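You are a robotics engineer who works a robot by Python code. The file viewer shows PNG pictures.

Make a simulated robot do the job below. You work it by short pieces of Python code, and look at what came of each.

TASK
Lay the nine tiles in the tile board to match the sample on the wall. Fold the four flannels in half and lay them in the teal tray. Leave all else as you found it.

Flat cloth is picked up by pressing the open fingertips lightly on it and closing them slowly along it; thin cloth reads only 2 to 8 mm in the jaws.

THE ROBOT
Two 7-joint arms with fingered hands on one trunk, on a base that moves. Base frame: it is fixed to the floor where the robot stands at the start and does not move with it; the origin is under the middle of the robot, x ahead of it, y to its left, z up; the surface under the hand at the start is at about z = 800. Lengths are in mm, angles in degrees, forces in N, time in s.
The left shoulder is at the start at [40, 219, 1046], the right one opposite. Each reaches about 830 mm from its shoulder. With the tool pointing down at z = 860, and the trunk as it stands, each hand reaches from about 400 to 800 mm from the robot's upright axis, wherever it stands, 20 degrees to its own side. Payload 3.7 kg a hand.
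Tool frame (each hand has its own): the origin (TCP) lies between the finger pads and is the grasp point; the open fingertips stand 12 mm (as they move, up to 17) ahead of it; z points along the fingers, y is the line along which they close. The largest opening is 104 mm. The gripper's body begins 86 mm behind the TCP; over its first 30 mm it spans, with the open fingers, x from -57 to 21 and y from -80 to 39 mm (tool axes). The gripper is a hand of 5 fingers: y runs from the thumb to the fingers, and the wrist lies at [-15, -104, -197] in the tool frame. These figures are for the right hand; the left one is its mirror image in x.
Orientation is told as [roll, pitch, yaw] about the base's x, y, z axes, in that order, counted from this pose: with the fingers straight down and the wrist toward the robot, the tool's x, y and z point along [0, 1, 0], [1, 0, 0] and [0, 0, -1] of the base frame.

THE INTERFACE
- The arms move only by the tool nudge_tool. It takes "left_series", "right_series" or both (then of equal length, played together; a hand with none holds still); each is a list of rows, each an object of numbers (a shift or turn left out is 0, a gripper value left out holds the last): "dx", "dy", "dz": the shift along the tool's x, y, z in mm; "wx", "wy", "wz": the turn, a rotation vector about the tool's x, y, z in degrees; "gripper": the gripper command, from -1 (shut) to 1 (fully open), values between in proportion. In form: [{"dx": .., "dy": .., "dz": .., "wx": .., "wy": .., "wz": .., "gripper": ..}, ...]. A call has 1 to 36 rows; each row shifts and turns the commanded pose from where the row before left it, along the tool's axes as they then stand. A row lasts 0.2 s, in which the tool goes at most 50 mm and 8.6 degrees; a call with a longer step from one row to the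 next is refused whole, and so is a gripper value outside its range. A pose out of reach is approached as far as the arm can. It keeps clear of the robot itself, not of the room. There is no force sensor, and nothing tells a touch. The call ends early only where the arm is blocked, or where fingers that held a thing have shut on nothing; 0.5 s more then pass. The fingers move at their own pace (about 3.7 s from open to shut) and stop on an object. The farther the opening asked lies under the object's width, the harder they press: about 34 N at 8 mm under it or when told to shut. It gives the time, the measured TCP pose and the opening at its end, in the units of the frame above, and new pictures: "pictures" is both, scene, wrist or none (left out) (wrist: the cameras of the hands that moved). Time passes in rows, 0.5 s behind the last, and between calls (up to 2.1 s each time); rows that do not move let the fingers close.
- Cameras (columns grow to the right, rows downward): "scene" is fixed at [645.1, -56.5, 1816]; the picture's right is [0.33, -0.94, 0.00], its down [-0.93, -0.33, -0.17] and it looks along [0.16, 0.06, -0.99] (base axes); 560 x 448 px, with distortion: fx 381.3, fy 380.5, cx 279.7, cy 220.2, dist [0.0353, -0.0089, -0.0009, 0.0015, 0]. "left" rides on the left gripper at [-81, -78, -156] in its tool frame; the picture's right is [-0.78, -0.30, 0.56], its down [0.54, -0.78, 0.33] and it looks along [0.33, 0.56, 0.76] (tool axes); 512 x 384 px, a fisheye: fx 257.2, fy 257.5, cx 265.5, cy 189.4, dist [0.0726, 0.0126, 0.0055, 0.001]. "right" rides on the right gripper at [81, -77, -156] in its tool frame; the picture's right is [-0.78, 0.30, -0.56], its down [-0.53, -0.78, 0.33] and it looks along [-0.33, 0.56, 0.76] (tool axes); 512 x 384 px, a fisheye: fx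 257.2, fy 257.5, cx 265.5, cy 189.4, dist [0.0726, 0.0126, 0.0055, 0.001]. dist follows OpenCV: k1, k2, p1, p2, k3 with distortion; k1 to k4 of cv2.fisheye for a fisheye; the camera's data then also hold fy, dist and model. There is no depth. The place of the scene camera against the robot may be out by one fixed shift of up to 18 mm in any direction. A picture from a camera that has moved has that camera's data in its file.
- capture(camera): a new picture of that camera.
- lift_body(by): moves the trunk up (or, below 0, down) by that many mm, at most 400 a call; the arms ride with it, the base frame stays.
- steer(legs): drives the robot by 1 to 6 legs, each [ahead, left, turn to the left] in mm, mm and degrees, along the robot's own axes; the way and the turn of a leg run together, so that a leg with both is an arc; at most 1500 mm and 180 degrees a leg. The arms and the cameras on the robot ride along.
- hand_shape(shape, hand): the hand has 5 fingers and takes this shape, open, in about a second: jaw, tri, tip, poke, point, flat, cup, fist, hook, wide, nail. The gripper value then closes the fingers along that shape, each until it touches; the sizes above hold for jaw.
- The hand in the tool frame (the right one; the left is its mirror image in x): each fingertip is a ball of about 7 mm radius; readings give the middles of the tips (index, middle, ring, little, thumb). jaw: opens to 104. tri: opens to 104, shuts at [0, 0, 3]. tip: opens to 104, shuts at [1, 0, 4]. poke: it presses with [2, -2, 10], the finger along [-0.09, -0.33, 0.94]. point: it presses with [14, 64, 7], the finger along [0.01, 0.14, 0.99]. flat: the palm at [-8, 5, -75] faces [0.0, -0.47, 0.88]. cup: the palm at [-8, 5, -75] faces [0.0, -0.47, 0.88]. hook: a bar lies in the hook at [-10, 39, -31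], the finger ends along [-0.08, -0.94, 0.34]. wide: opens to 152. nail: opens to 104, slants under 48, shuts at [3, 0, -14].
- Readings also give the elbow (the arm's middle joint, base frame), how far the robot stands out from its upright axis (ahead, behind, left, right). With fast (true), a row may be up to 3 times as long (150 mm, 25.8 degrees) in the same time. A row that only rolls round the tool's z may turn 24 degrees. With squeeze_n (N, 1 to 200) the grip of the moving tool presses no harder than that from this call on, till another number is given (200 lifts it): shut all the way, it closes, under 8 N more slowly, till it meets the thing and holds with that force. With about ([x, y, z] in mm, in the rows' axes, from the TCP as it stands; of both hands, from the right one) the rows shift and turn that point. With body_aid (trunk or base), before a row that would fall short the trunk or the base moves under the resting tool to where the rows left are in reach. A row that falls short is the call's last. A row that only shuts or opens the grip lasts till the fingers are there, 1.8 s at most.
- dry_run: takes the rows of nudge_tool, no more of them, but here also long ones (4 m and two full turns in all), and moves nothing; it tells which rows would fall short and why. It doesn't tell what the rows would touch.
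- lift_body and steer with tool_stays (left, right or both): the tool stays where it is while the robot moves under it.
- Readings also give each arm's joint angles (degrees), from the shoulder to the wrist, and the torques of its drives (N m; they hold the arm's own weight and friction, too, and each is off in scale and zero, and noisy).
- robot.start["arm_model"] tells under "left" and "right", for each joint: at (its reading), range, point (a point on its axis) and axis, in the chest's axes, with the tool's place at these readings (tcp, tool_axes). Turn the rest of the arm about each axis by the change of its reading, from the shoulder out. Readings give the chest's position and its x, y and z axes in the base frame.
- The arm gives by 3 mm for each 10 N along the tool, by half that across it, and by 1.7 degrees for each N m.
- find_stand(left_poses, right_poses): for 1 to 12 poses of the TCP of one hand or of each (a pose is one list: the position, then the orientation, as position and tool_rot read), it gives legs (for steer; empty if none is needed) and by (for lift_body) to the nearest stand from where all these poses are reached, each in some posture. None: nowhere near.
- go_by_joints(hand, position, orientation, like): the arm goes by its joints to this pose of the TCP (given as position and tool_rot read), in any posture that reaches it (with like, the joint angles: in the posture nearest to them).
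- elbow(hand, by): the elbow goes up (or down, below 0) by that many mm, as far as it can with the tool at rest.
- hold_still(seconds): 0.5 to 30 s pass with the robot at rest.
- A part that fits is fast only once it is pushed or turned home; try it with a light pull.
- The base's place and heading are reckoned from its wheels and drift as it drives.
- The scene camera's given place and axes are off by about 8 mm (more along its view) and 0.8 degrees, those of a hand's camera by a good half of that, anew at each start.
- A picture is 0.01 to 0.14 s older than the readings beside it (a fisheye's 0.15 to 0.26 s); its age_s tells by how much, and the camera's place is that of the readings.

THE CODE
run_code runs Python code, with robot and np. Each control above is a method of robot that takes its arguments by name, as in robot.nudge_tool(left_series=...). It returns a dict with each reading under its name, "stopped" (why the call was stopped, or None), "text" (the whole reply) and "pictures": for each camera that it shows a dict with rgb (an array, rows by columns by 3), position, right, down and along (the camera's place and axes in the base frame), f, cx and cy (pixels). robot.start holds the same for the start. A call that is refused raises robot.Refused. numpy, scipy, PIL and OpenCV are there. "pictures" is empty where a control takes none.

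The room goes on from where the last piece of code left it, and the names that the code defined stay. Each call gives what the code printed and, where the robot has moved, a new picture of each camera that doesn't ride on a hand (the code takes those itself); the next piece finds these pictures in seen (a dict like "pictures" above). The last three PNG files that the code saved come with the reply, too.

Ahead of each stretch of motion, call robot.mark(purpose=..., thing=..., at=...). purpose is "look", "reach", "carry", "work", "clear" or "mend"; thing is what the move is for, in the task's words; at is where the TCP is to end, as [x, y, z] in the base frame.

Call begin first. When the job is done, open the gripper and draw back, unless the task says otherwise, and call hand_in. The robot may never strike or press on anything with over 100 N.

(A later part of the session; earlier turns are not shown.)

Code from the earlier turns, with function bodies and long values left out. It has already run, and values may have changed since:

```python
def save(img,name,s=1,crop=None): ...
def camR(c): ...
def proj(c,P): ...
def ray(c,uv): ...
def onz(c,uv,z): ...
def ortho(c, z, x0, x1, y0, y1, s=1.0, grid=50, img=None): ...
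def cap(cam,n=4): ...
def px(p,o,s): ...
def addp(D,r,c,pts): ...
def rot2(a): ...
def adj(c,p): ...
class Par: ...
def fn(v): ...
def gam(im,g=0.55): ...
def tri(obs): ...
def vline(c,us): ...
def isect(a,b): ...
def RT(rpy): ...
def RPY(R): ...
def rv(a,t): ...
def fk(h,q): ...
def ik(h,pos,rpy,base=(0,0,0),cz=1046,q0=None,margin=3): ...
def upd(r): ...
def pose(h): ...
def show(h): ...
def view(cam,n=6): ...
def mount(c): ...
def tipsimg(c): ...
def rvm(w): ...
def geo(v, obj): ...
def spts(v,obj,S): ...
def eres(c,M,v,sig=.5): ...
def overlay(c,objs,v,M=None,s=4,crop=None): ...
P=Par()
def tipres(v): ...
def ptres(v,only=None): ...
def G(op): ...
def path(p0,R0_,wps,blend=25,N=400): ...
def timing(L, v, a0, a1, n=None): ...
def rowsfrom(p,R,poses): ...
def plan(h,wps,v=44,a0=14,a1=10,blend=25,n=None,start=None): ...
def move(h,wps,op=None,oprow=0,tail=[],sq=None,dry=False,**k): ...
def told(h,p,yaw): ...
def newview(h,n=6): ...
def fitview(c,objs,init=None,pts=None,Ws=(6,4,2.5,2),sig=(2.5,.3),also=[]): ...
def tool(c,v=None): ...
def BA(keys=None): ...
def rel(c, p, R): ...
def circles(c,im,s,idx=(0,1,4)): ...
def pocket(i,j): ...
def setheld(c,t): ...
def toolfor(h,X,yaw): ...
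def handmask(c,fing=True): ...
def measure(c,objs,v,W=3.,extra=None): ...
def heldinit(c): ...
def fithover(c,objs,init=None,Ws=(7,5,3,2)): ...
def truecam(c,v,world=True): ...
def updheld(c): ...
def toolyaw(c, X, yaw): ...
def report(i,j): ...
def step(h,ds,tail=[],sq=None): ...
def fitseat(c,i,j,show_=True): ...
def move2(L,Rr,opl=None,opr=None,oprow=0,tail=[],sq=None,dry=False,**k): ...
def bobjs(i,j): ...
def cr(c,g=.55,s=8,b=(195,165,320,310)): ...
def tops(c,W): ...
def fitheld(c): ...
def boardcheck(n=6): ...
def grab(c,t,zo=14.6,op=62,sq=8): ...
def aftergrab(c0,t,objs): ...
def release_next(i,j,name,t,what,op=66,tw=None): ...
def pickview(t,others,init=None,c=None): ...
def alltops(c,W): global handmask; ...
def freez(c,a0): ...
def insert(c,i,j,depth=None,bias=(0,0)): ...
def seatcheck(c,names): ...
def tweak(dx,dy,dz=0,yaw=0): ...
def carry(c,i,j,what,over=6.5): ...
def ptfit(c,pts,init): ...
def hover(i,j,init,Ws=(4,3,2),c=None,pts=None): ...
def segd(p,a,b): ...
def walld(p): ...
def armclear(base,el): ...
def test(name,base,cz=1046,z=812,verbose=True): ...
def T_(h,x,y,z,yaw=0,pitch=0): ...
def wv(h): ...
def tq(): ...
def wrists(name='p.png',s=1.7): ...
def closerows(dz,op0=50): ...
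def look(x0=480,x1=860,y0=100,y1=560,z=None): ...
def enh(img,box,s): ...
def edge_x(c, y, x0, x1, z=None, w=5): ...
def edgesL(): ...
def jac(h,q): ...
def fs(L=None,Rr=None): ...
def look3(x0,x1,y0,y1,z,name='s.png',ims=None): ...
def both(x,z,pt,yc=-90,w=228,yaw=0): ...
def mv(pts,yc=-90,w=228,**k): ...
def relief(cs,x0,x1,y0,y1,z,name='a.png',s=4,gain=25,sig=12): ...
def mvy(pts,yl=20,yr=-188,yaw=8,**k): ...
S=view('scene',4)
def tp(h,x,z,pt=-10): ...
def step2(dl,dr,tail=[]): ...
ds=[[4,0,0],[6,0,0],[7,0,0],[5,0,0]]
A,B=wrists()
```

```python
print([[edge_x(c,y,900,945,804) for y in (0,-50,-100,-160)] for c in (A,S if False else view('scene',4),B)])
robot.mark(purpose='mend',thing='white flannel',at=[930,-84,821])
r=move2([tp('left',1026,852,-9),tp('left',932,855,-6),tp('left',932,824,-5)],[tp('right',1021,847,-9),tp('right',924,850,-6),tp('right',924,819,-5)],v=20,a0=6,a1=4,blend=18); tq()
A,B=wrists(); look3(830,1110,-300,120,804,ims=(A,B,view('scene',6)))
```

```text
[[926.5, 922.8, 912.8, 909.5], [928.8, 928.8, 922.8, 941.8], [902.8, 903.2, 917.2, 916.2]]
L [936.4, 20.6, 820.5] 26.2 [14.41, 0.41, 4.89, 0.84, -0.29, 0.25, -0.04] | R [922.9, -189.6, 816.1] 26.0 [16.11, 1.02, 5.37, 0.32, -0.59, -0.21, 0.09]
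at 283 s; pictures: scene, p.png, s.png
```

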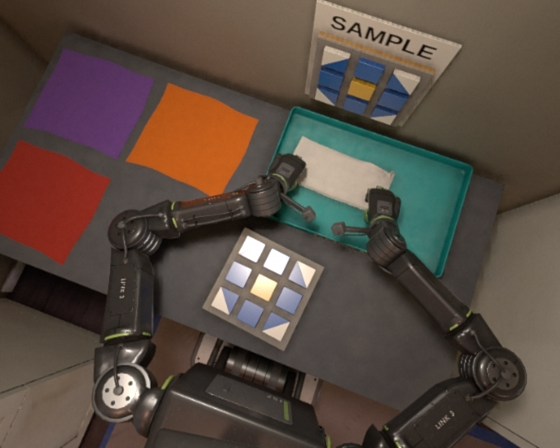

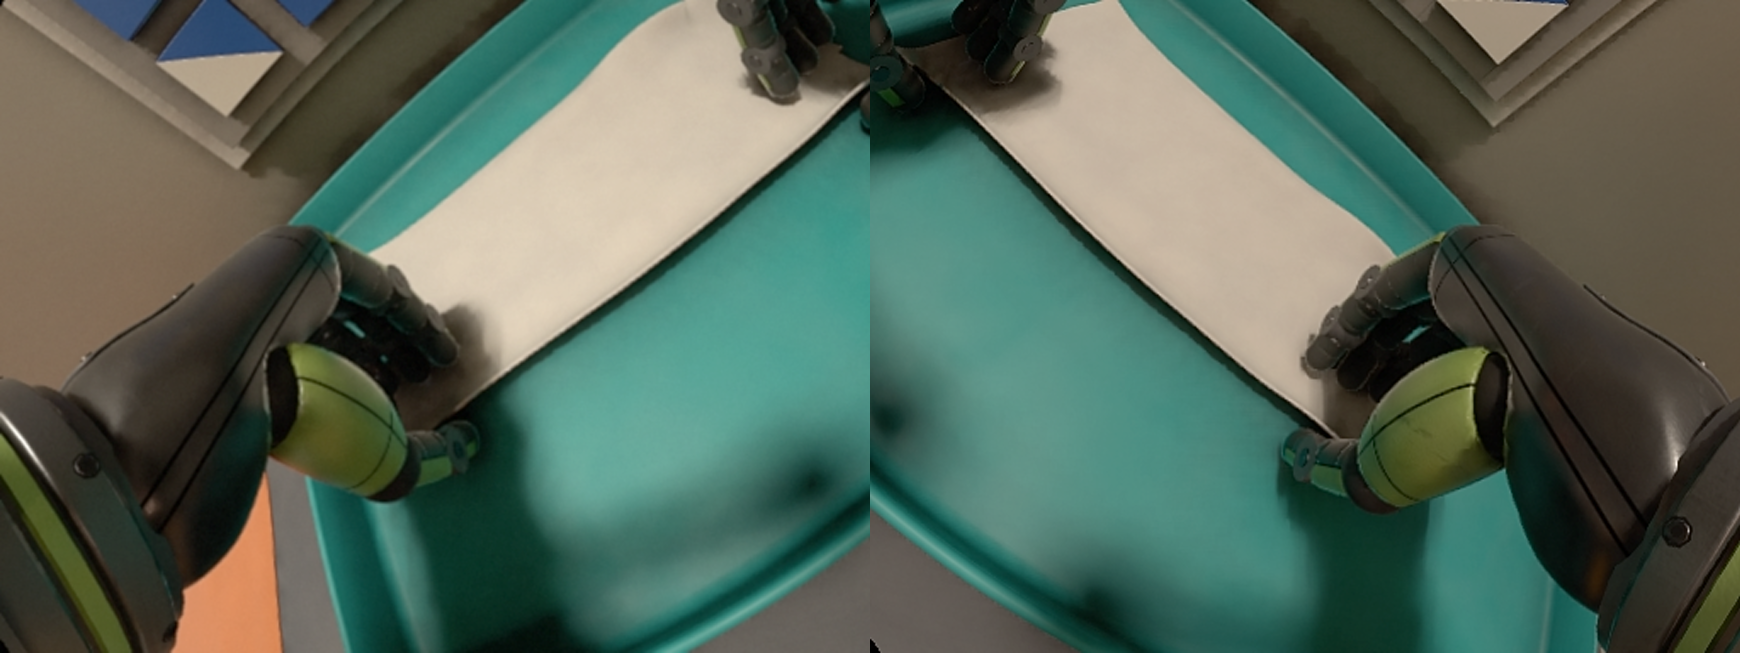

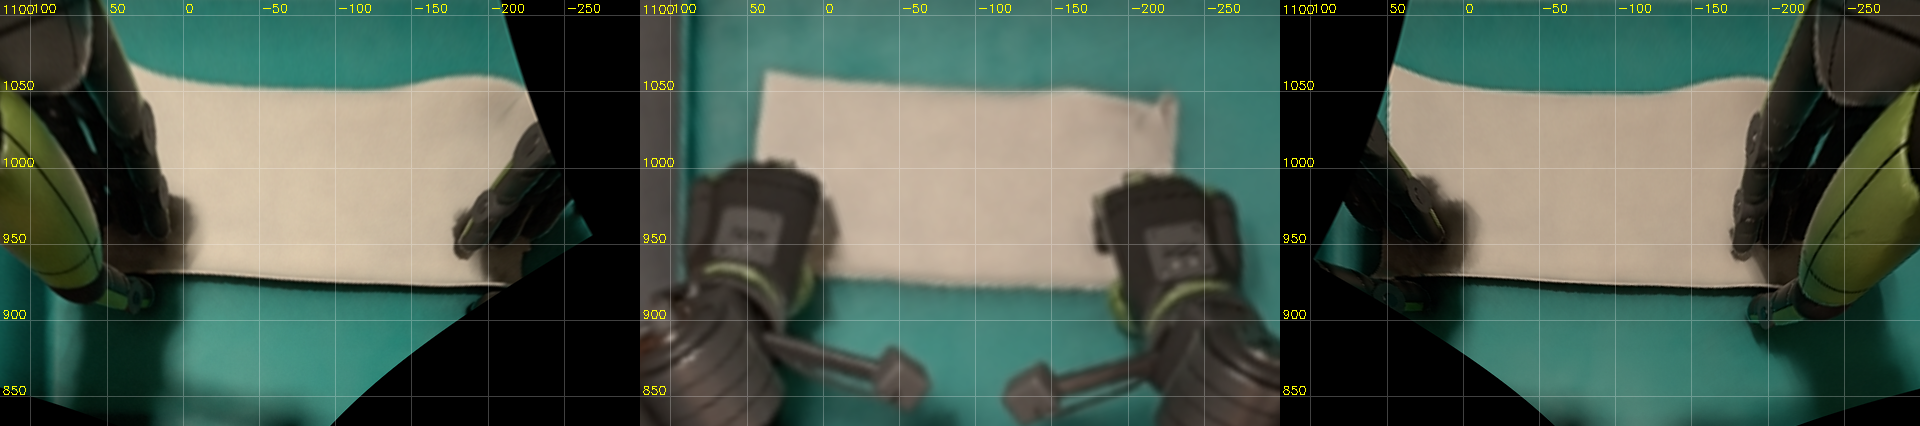

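```python
r=upd(robot.nudge_tool(left_series=[{'gripper':-1},{}],right_series=[{'gripper':-1},{}])); tq(); show('left'); show('right')
wrists('a.png')
if not r['stopped']:
    r=move2([tp('left',934,845,-8),tp('left',958,880,-15)],[tp('right',926,841,-8),tp('right',950,876,-15)],v=14,a0=5,a1=5); tq()
A,B=wrists(); look3(830,1110,-300,120,804,ims=(A,B,view('scene',6)))
```

```text
L [936.3, 20.3, 821.7] 0.0 [13.09, 0.8, 3.87, 0.19, -0.26, -0.18, -0.09] | R [923.4, -189.9, 816.2] 0.0 [15.07, 0.78, 4.57, -0.05, -0.46, 0.01, -0.01]
left t 286.4 [936.3, 20.3, 821.7] [-0.3, -5.3, -8.0] open 0.0 
  tips [[-6.2, 2.8, 3.6], [11.8, -1.2, 2.6], [27.2, 0.1, -0.2], [42.7, 0.9, -13.0], [0.2, -4.1, 1.9]] 
  q [72.9, 28.8, -72.4, 92.3, 41.7, -73.0, 54.3] tq [13.09, 0.8, 3.87, 0.19, -0.26, -0.18, -0.09] elb [653.7, 294.2, 967.1]
right t 286.4 [923.4, -189.9, 816.2] [-0.1, -5.0, 7.7] open 0.0 
  tips [[6.3, 4.3, 5.1], [-11.2, -1.6, 3.2], [-28.3, 0.2, 0.6], [-43.2, 2.0, -12.0], [0.6, 0.6, 2.5]] 
  q [88.6, 38.5, -95.5, 97.8, -129.2, 60.6, -116.2] tq [15.07, 0.78, 4.57, -0.05, -0.46, 0.01, -0.01] elb [638.8, -460.9, 1037.0]
L [962.5, 21.1, 877.7] 0.0 [14.6, -0.09, 6.3, 0.92, -0.8, 0.51, -0.04] | R [949.4, -189.3, 876.2] 0.0 [15.61, 0.81, 5.48, 0.23, -0.78, -0.2, 0.12]
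at 289 s; pictures: scene, a.png, p.png, s.png
```

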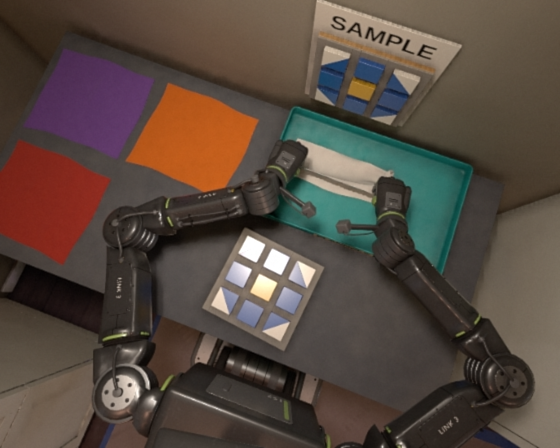

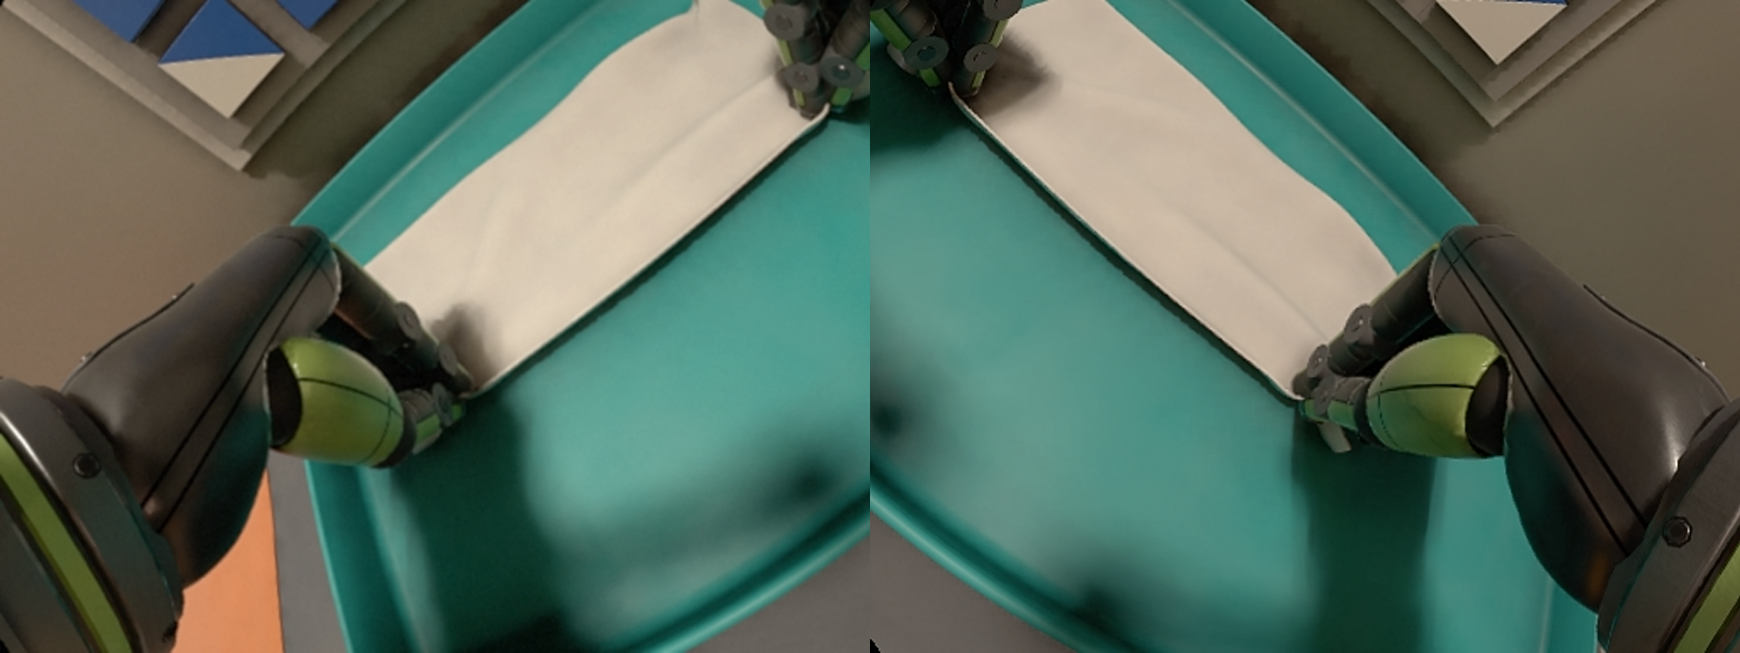

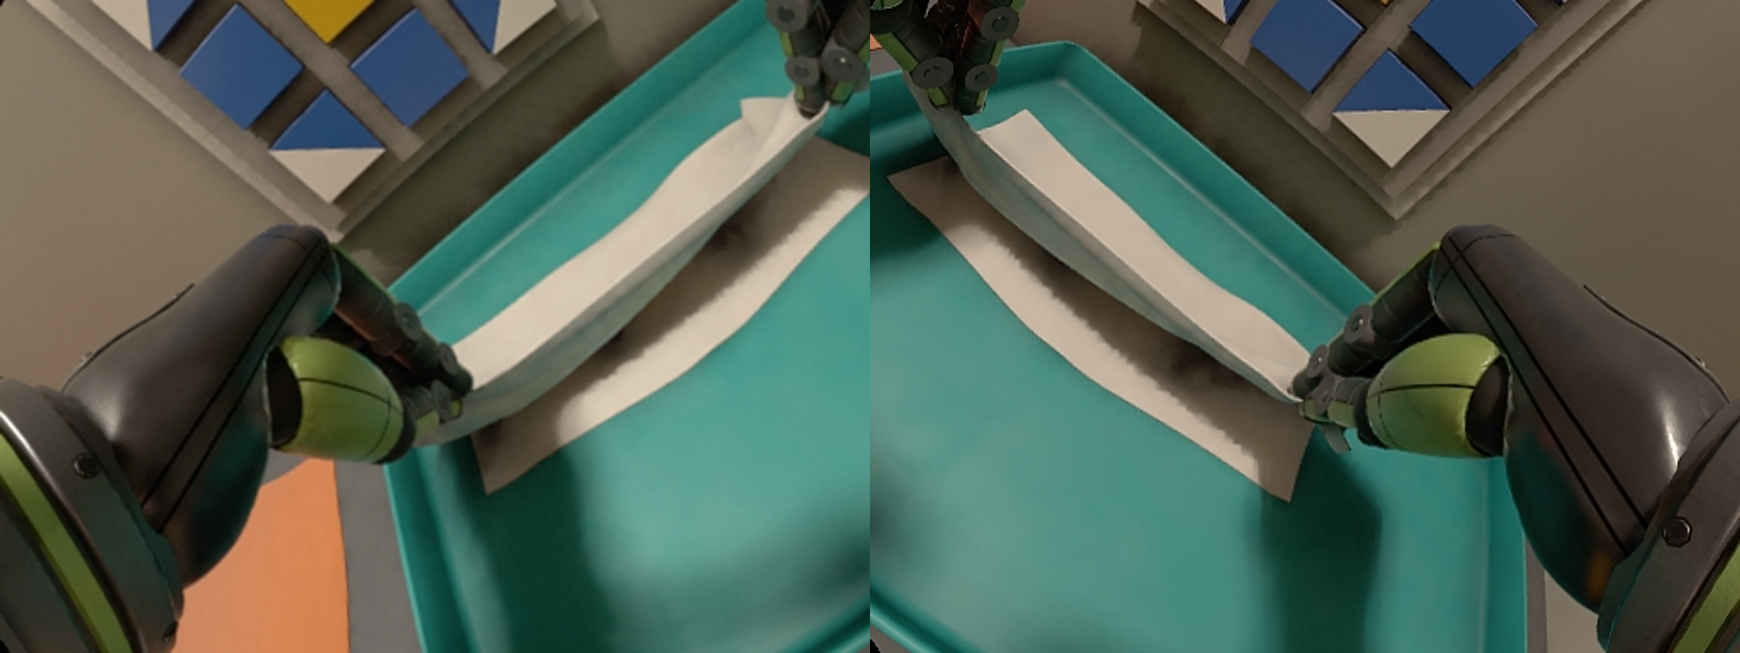

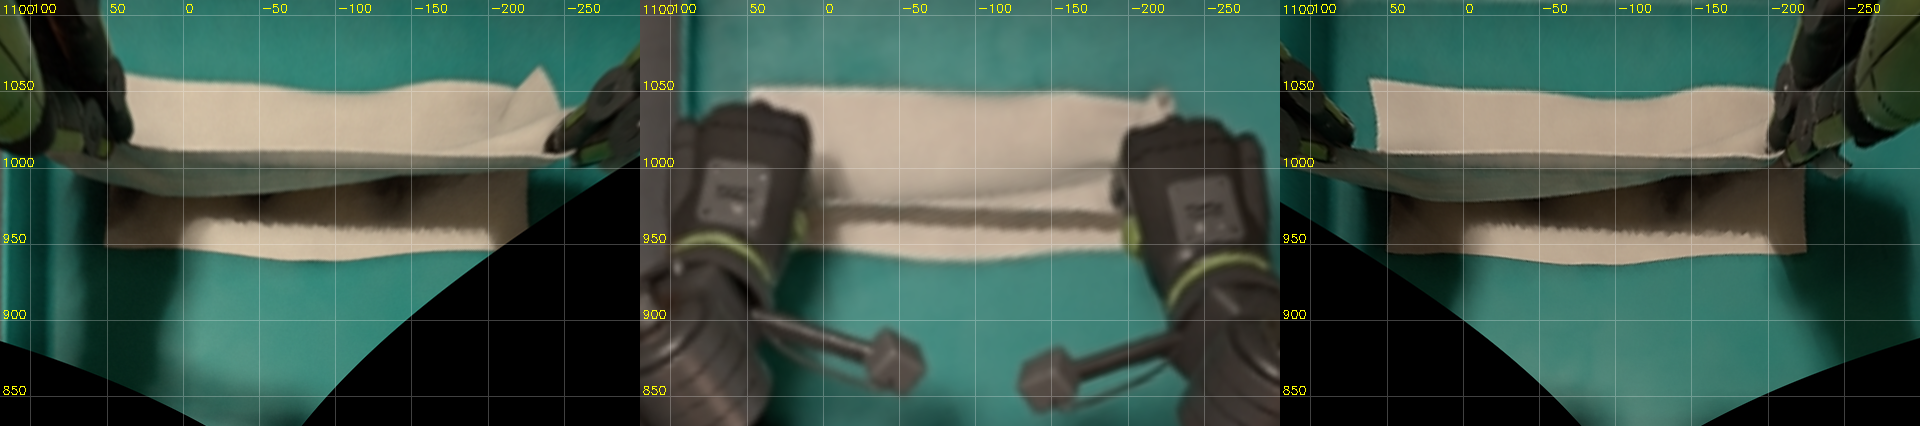

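```python
save(np.concatenate([gam(enh(A['rgb'],(80,0,320,150),4),.8),gam(enh(B['rgb'],(180,0,420,150),4),.8)],1),'a.png')
tA,tB=truecam(A,P.v),truecam(B,P.v)
# bottom-left half tile (left camera) and its place on planes x=const
for x in (1100,1110,1116):
    def onx(c,u):
        d=ray(c,np.array(u,float))[0]; return (c['position']+d*(x-c['position'][0])/d[0]).round(1)
    print(x,'L tile corners',[onx(tA,np.array(u)/1.7) for u in ((270,150),(328,90),(385,150),(328,203))],'yellow',onx(tA,np.array((333,42))/1.7))
    print(x,'R tile corners',[onx(tB,np.array((u[0]-870,u[1]))/1.7) for u in ((1335,112),(1393,50),(1449,111),(1393,165))])
```

```text
1100 L tile corners [array([1100. ,   26.4,  974.1]), array([1100. ,  -21.9,  973.7]), array([1100. ,  -20.6,  924.5]), array([1100. ,   27.9,  925.8])] yellow [1100.   -42.5  990.6]
1100 R tile corners [array([1100. , -111. ,  923.7]), array([1100. , -112.3,  974.3]), array([1100. , -159.7,  971.3]), array([1100. , -159.3,  923.7])]
1110 L tile corners [array([1110. ,   29. ,  973.1]), array([1110. ,  -21.1,  972.7]), array([1110. ,  -19.7,  921.7]), array([1110. ,   30.6,  923. ])] yellow [1110.   -42.5  990.3]
1110 R tile corners [array([1110. , -110.4,  921. ]), array([1110. , -111.8,  973.4]), array([1110. , -160.9,  970.4]), array([1110. , -160.5,  921. ])]
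1116 L tile corners [array([1116. ,   30.6,  972.5]), array([1116. ,  -20.6,  972.1]), array([1116. ,  -19.2,  920. ]), array([1116. ,   32.2,  921.3])] yellow [1116.   -42.5  990. ]
1116 R tile corners [array([1116. , -110. ,  919.3]), array([1116. , -111.4,  972.9]), array([1116. , -161.6,  969.8]), array([1116. , -161.2,  919.4])]
at 289 s; pictures: a.png
```

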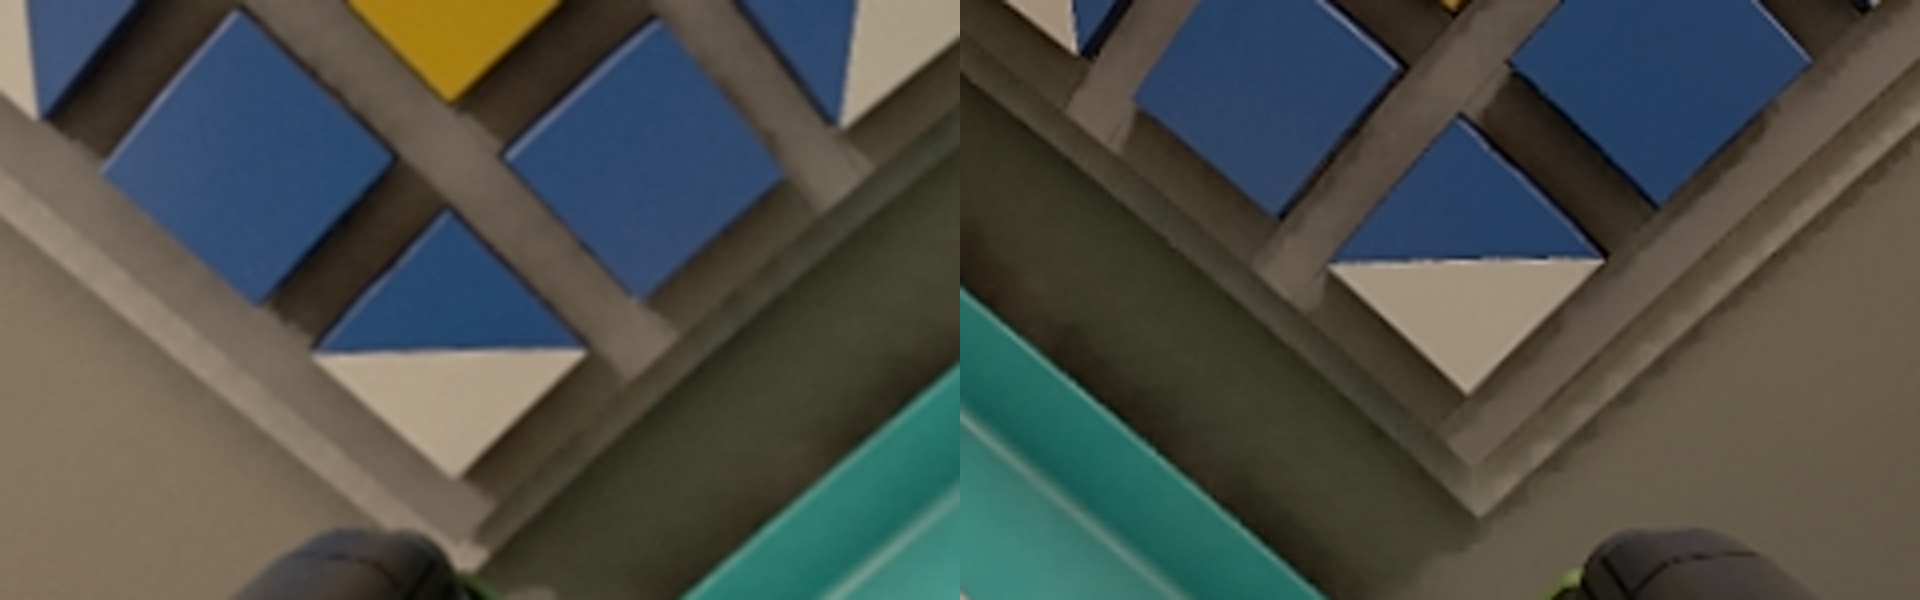

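```python
robot.mark(purpose='work',thing='white flannel (fold in half)',at=[1082,-84,908])
r=move2([tp('left',1005,925,-24),tp('left',1055,940,-31),tp('left',1082,934,-34),tp('left',1083,908,-34)],[tp('right',1000,921,-24),tp('right',1050,936,-31),tp('right',1080,930,-34),tp('right',1081,904,-34)],v=16,a0=6,a1=4,blend=12); tq()
A,B=wrists(); look3(860,1140,-300,120,804,ims=(A,B,view('scene',6)))
```

```text
L [1086.9, 19.8, 908.1] 0.0 [17.47, 0.25, 5.13, 1.55, -0.56, 0.53, -0.05] | R [1079.7, -190.1, 903.7] 0.0 [18.71, 0.89, 5.34, 0.91, -0.55, -0.12, 0.09]
at 295 s; pictures: scene, p.png, s.png
```

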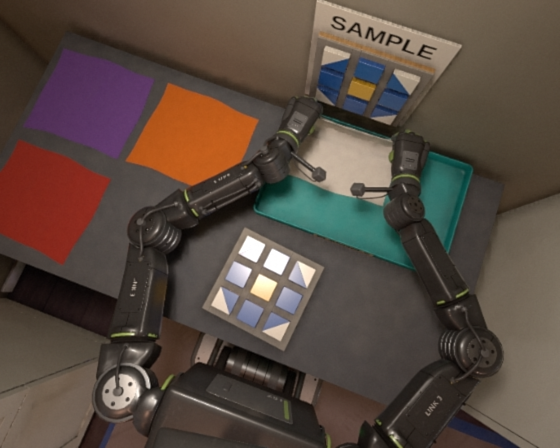

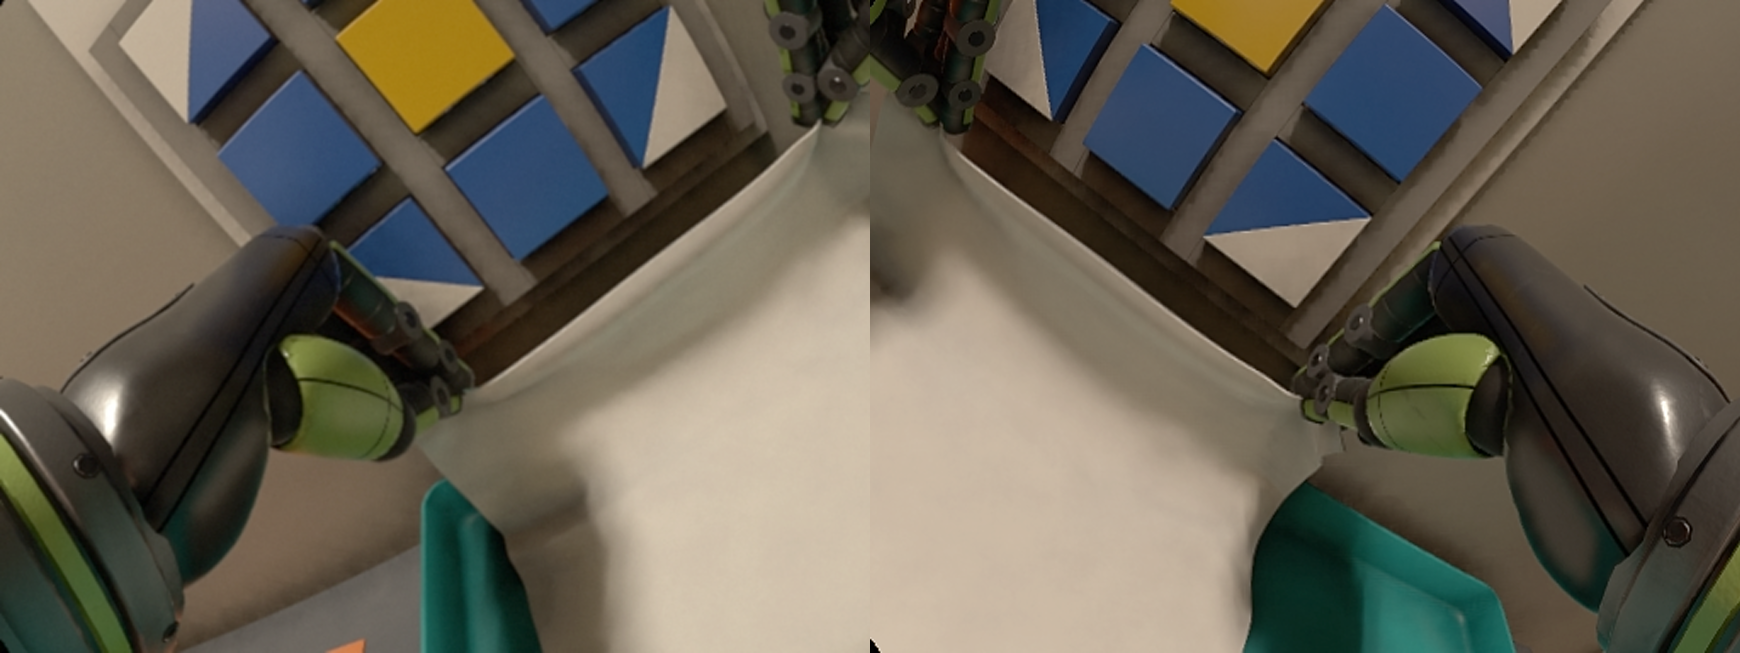

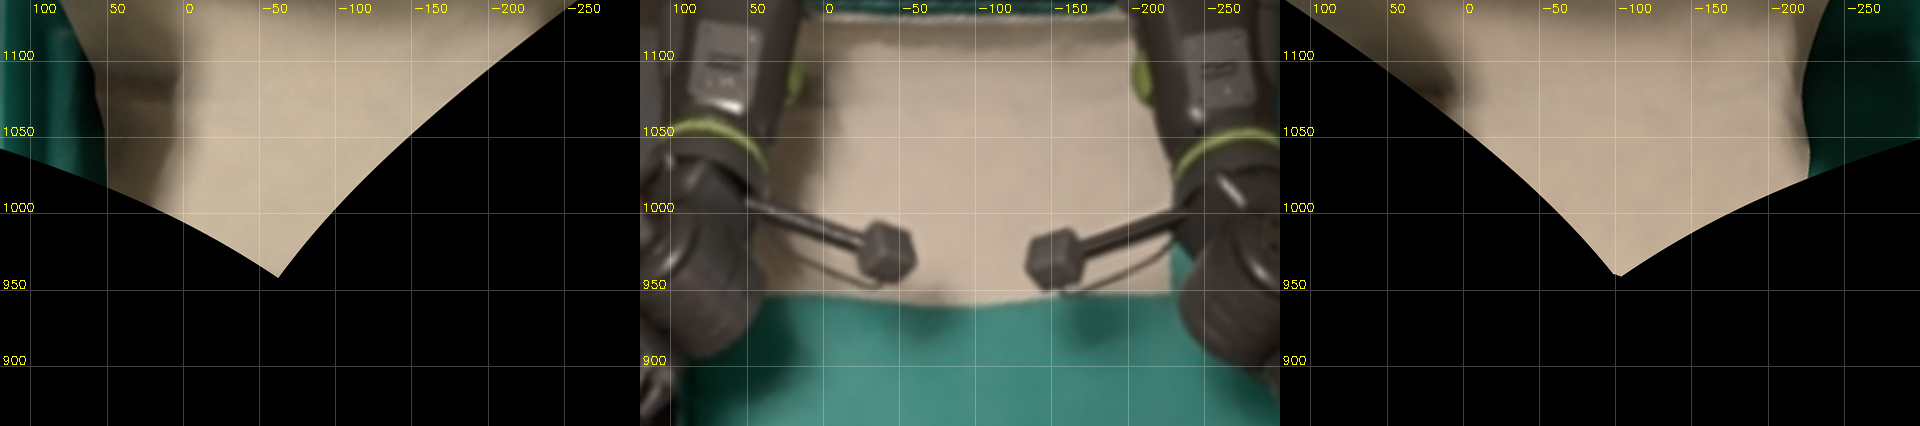

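```python
robot.mark(purpose='work',thing='white flannel (fold in half)',at=[956,-84,828])
arc=[(1068,920,-32),(1030,912,-28),(995,890,-24),(970,861,-21),(958,832,-20)]
r=move2([tp('left',x,z+2,p) for x,z,p in arc],[tp('right',x-2,z-2,p) for x,z,p in arc],v=16,a0=6,a1=4,blend=15); tq()
A,B=wrists(); look3(860,1140,-300,120,804,ims=(A,B,view('scene',6)))
```

```text
L [962.3, 20.5, 833.3] 0.0 [14.14, 1.39, 5.84, 1.49, -0.88, 0.36, -0.04] | R [955.0, -188.6, 830.0] 0.0 [16.03, 1.0, 5.33, 0.64, -0.65, 0.09, 0.02]
at 301 s; pictures: scene, p.png, s.png
```

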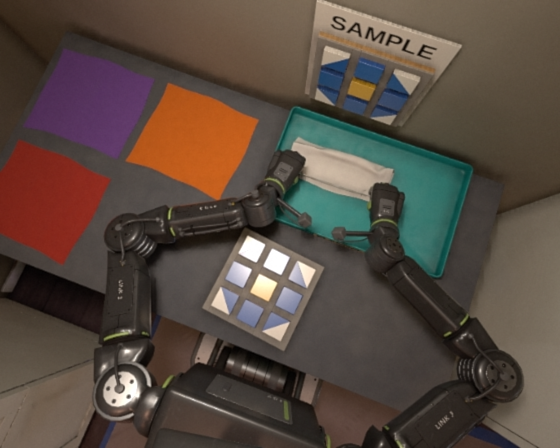

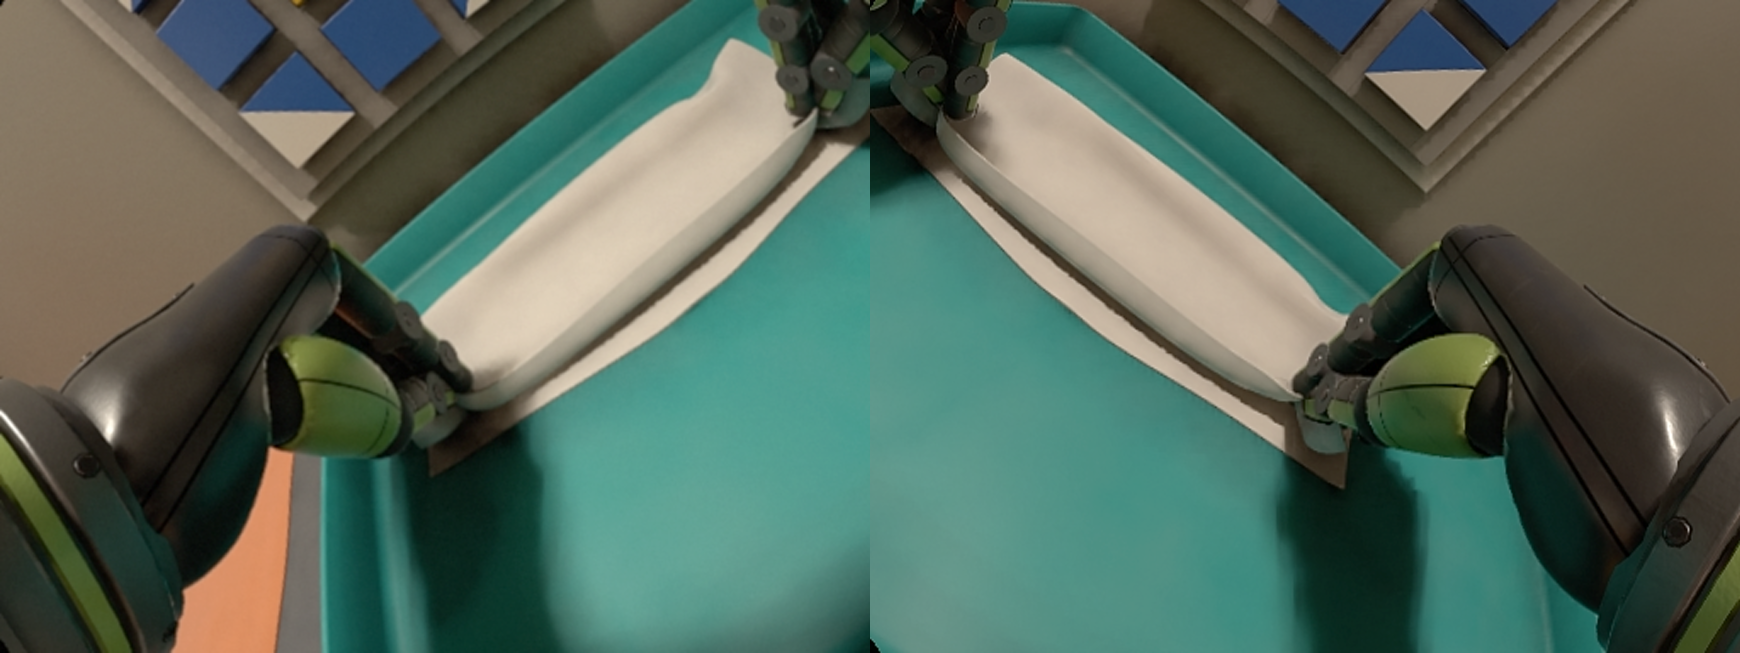

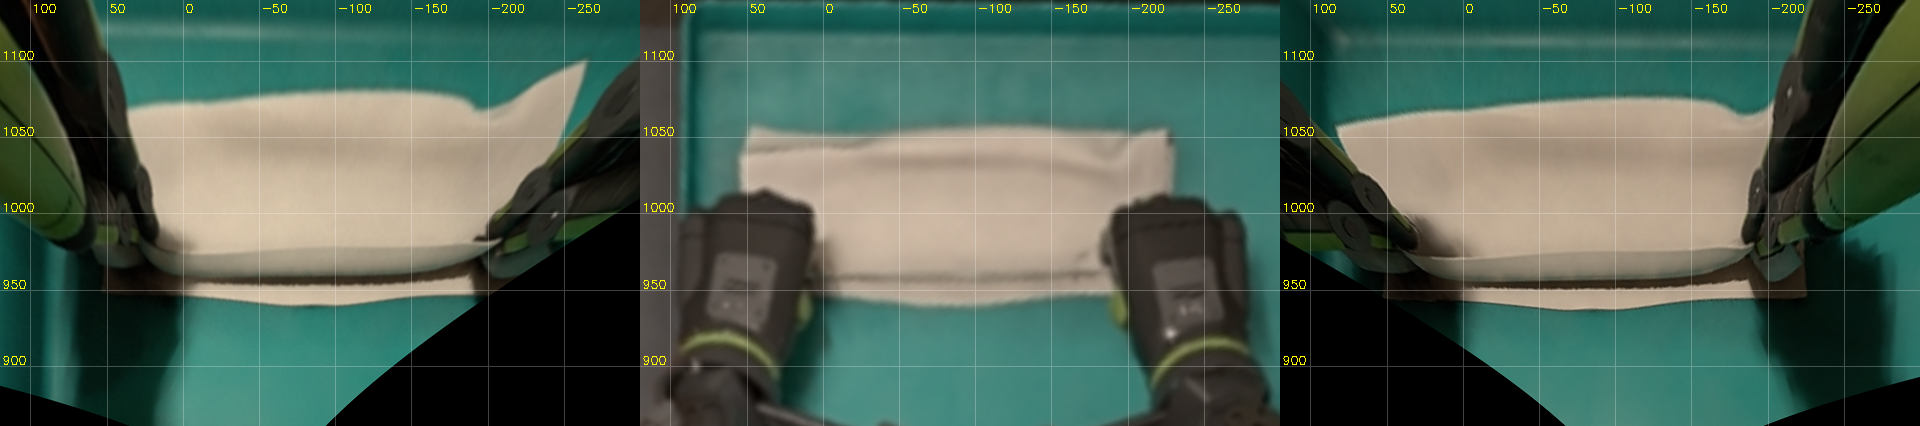

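```python
robot.mark(purpose='clear',thing='white flannel',at=[938,-84,822])
r=move2([tp('left',962,825,-8)],[tp('right',960,820.5,-8)],opl=22,opr=22,oprow=2,tail=[{},{},{}],v=6,a0=3,a1=3); tq()
r=move2([tp('left',945,822.5,-2),tp('left',922,822,0),tp('left',925,850,-2),tp('left',975,856,-6)],[tp('right',943,817.5,-2),tp('right',920,817,0),tp('right',923,846,-2),tp('right',973,852,-6)],v=14,a0=5,a1=5,blend=8); tq()
A,B=wrists(); look3(860,1140,-300,120,804,ims=(A,B,view('scene',6)))
```

```text
L [965.8, 19.5, 825.7] 22.8 [15.16, 0.28, 6.04, 1.25, -0.58, 0.54, 0.06] | R [959.1, -190.1, 820.8] 23.5 [16.46, 0.84, 5.43, 0.33, -0.56, -0.25, 0.09]
L [979.3, 20.3, 856.2] 22.8 [16.2, 0.05, 5.53, 1.22, -0.63, 0.47, 0.02] | R [971.5, -189.0, 851.9] 23.5 [16.73, 0.89, 5.31, 0.35, -0.56, -0.3, 0.11]
at 307 s; pictures: scene, p.png, s.png
```

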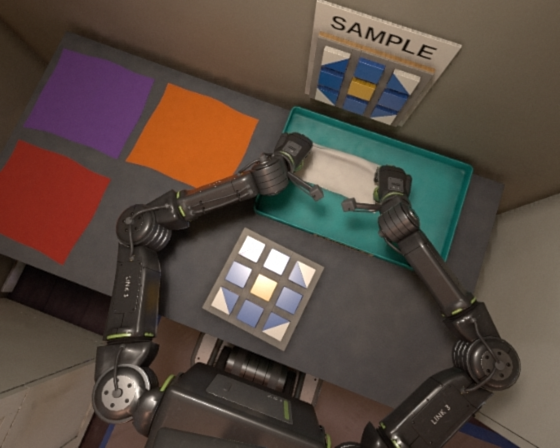

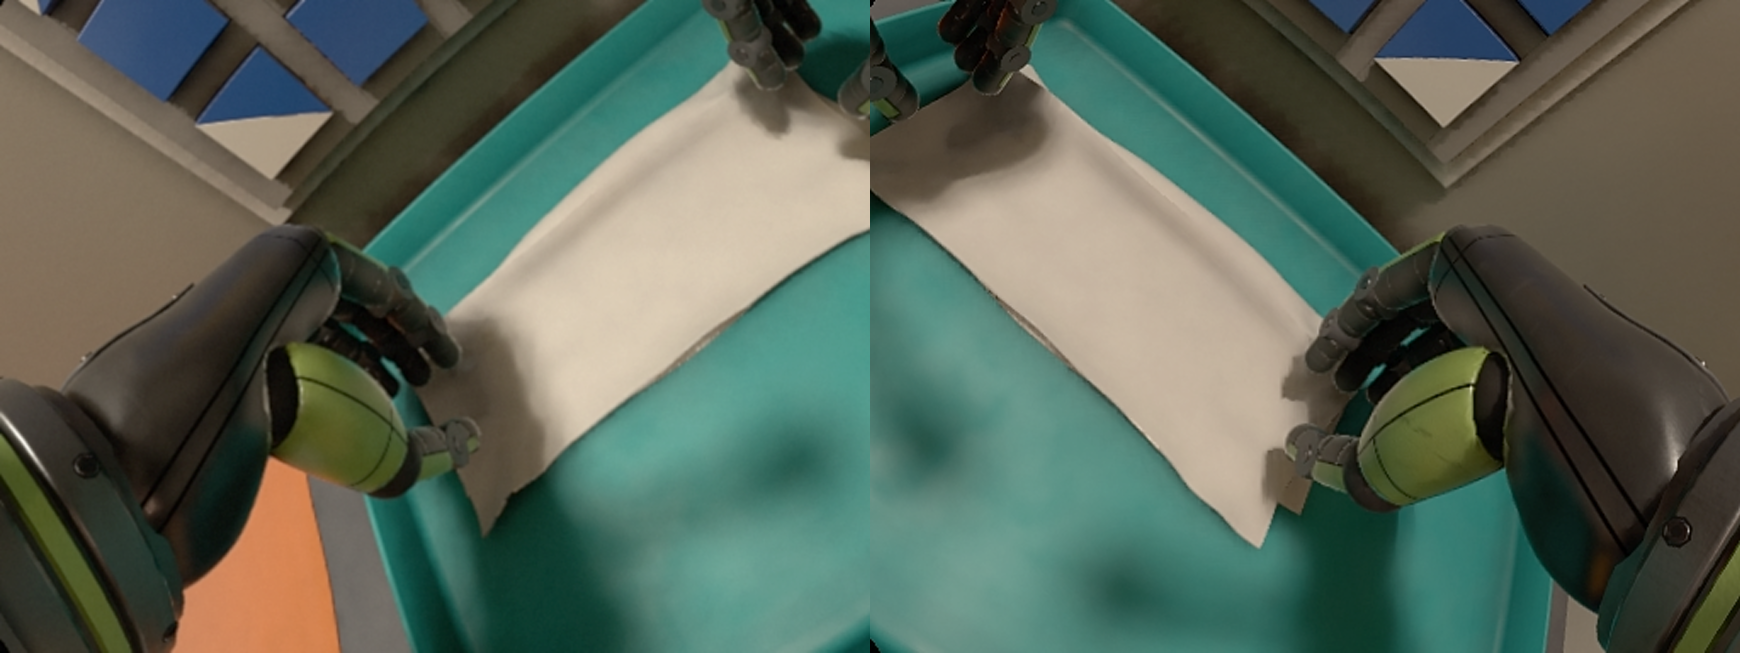

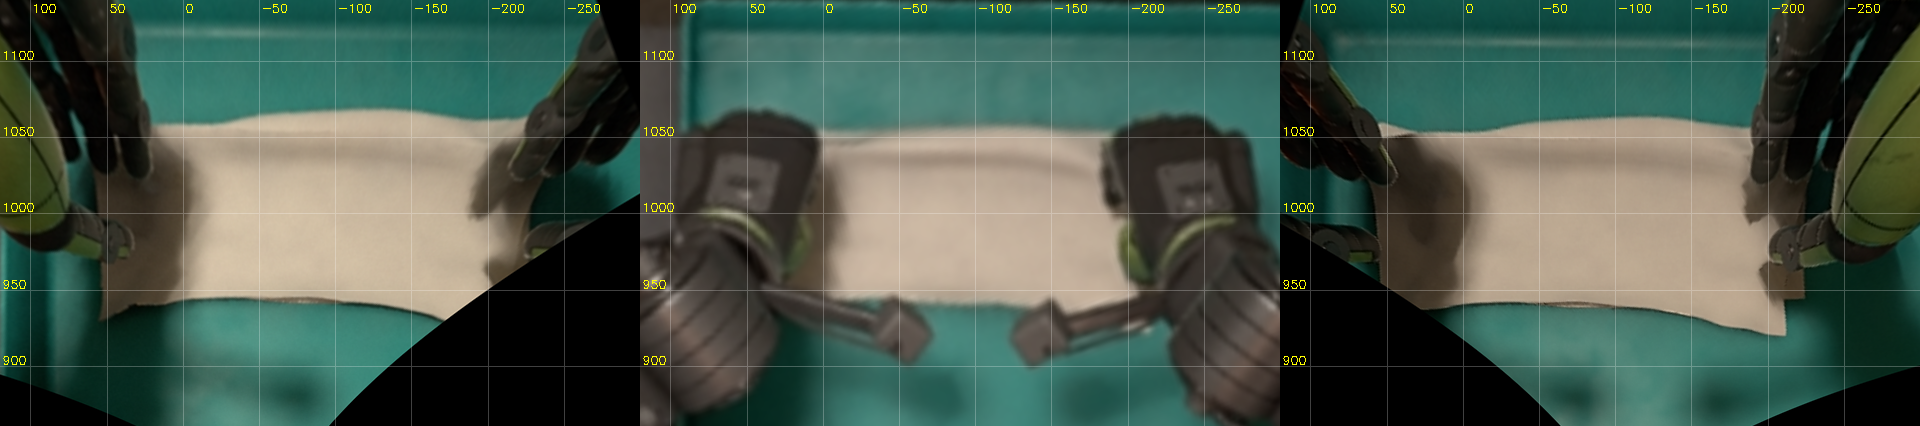

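```python
robot.mark(purpose='work',thing='white flannel (smooth the fold)',at=[1050,-84,824])
r=move2([tp('left',988,826.5,-7),tp('left',1052,826.5,-8)],[tp('right',986,821.5,-7),tp('right',1050,821.5,-8)],v=12,a0=6,a1=4,blend=8); tq()
wrists('a.png')
robot.mark(purpose='clear',thing='white flannel',at=[900,-90,930])
r=move2([tp('left',1048,870,-14),T_('left',900,24,930,0,-2)],[tp('right',1046,866,-14),T_('right',900,-204,930,0,-2)],opl=30,opr=30,oprow=2,v=28,a0=7,a1=7); tq()
A,B=wrists(); look3(860,1140,-300,120,804,ims=(A,B,view('scene',6)))
```

```text
L [1056.0, 20.7, 825.9] 22.5 [18.04, -0.12, 4.38, 2.21, -0.42, 0.75, 0.08] | R [1050.0, -190.2, 821.5] 23.5 [19.0, 0.71, 4.54, 0.74, -0.38, -0.53, 0.12]
L [903.0, 25.1, 931.2] 29.4 [15.69, 0.34, 5.75, -0.12, -0.5, 0.33, -0.09] | R [898.4, -205.6, 929.5] 29.9 [15.54, -0.42, 5.38, -0.94, -0.48, -0.11, 0.02]
at 312 s; pictures: scene, a.png, p.png, s.png
```

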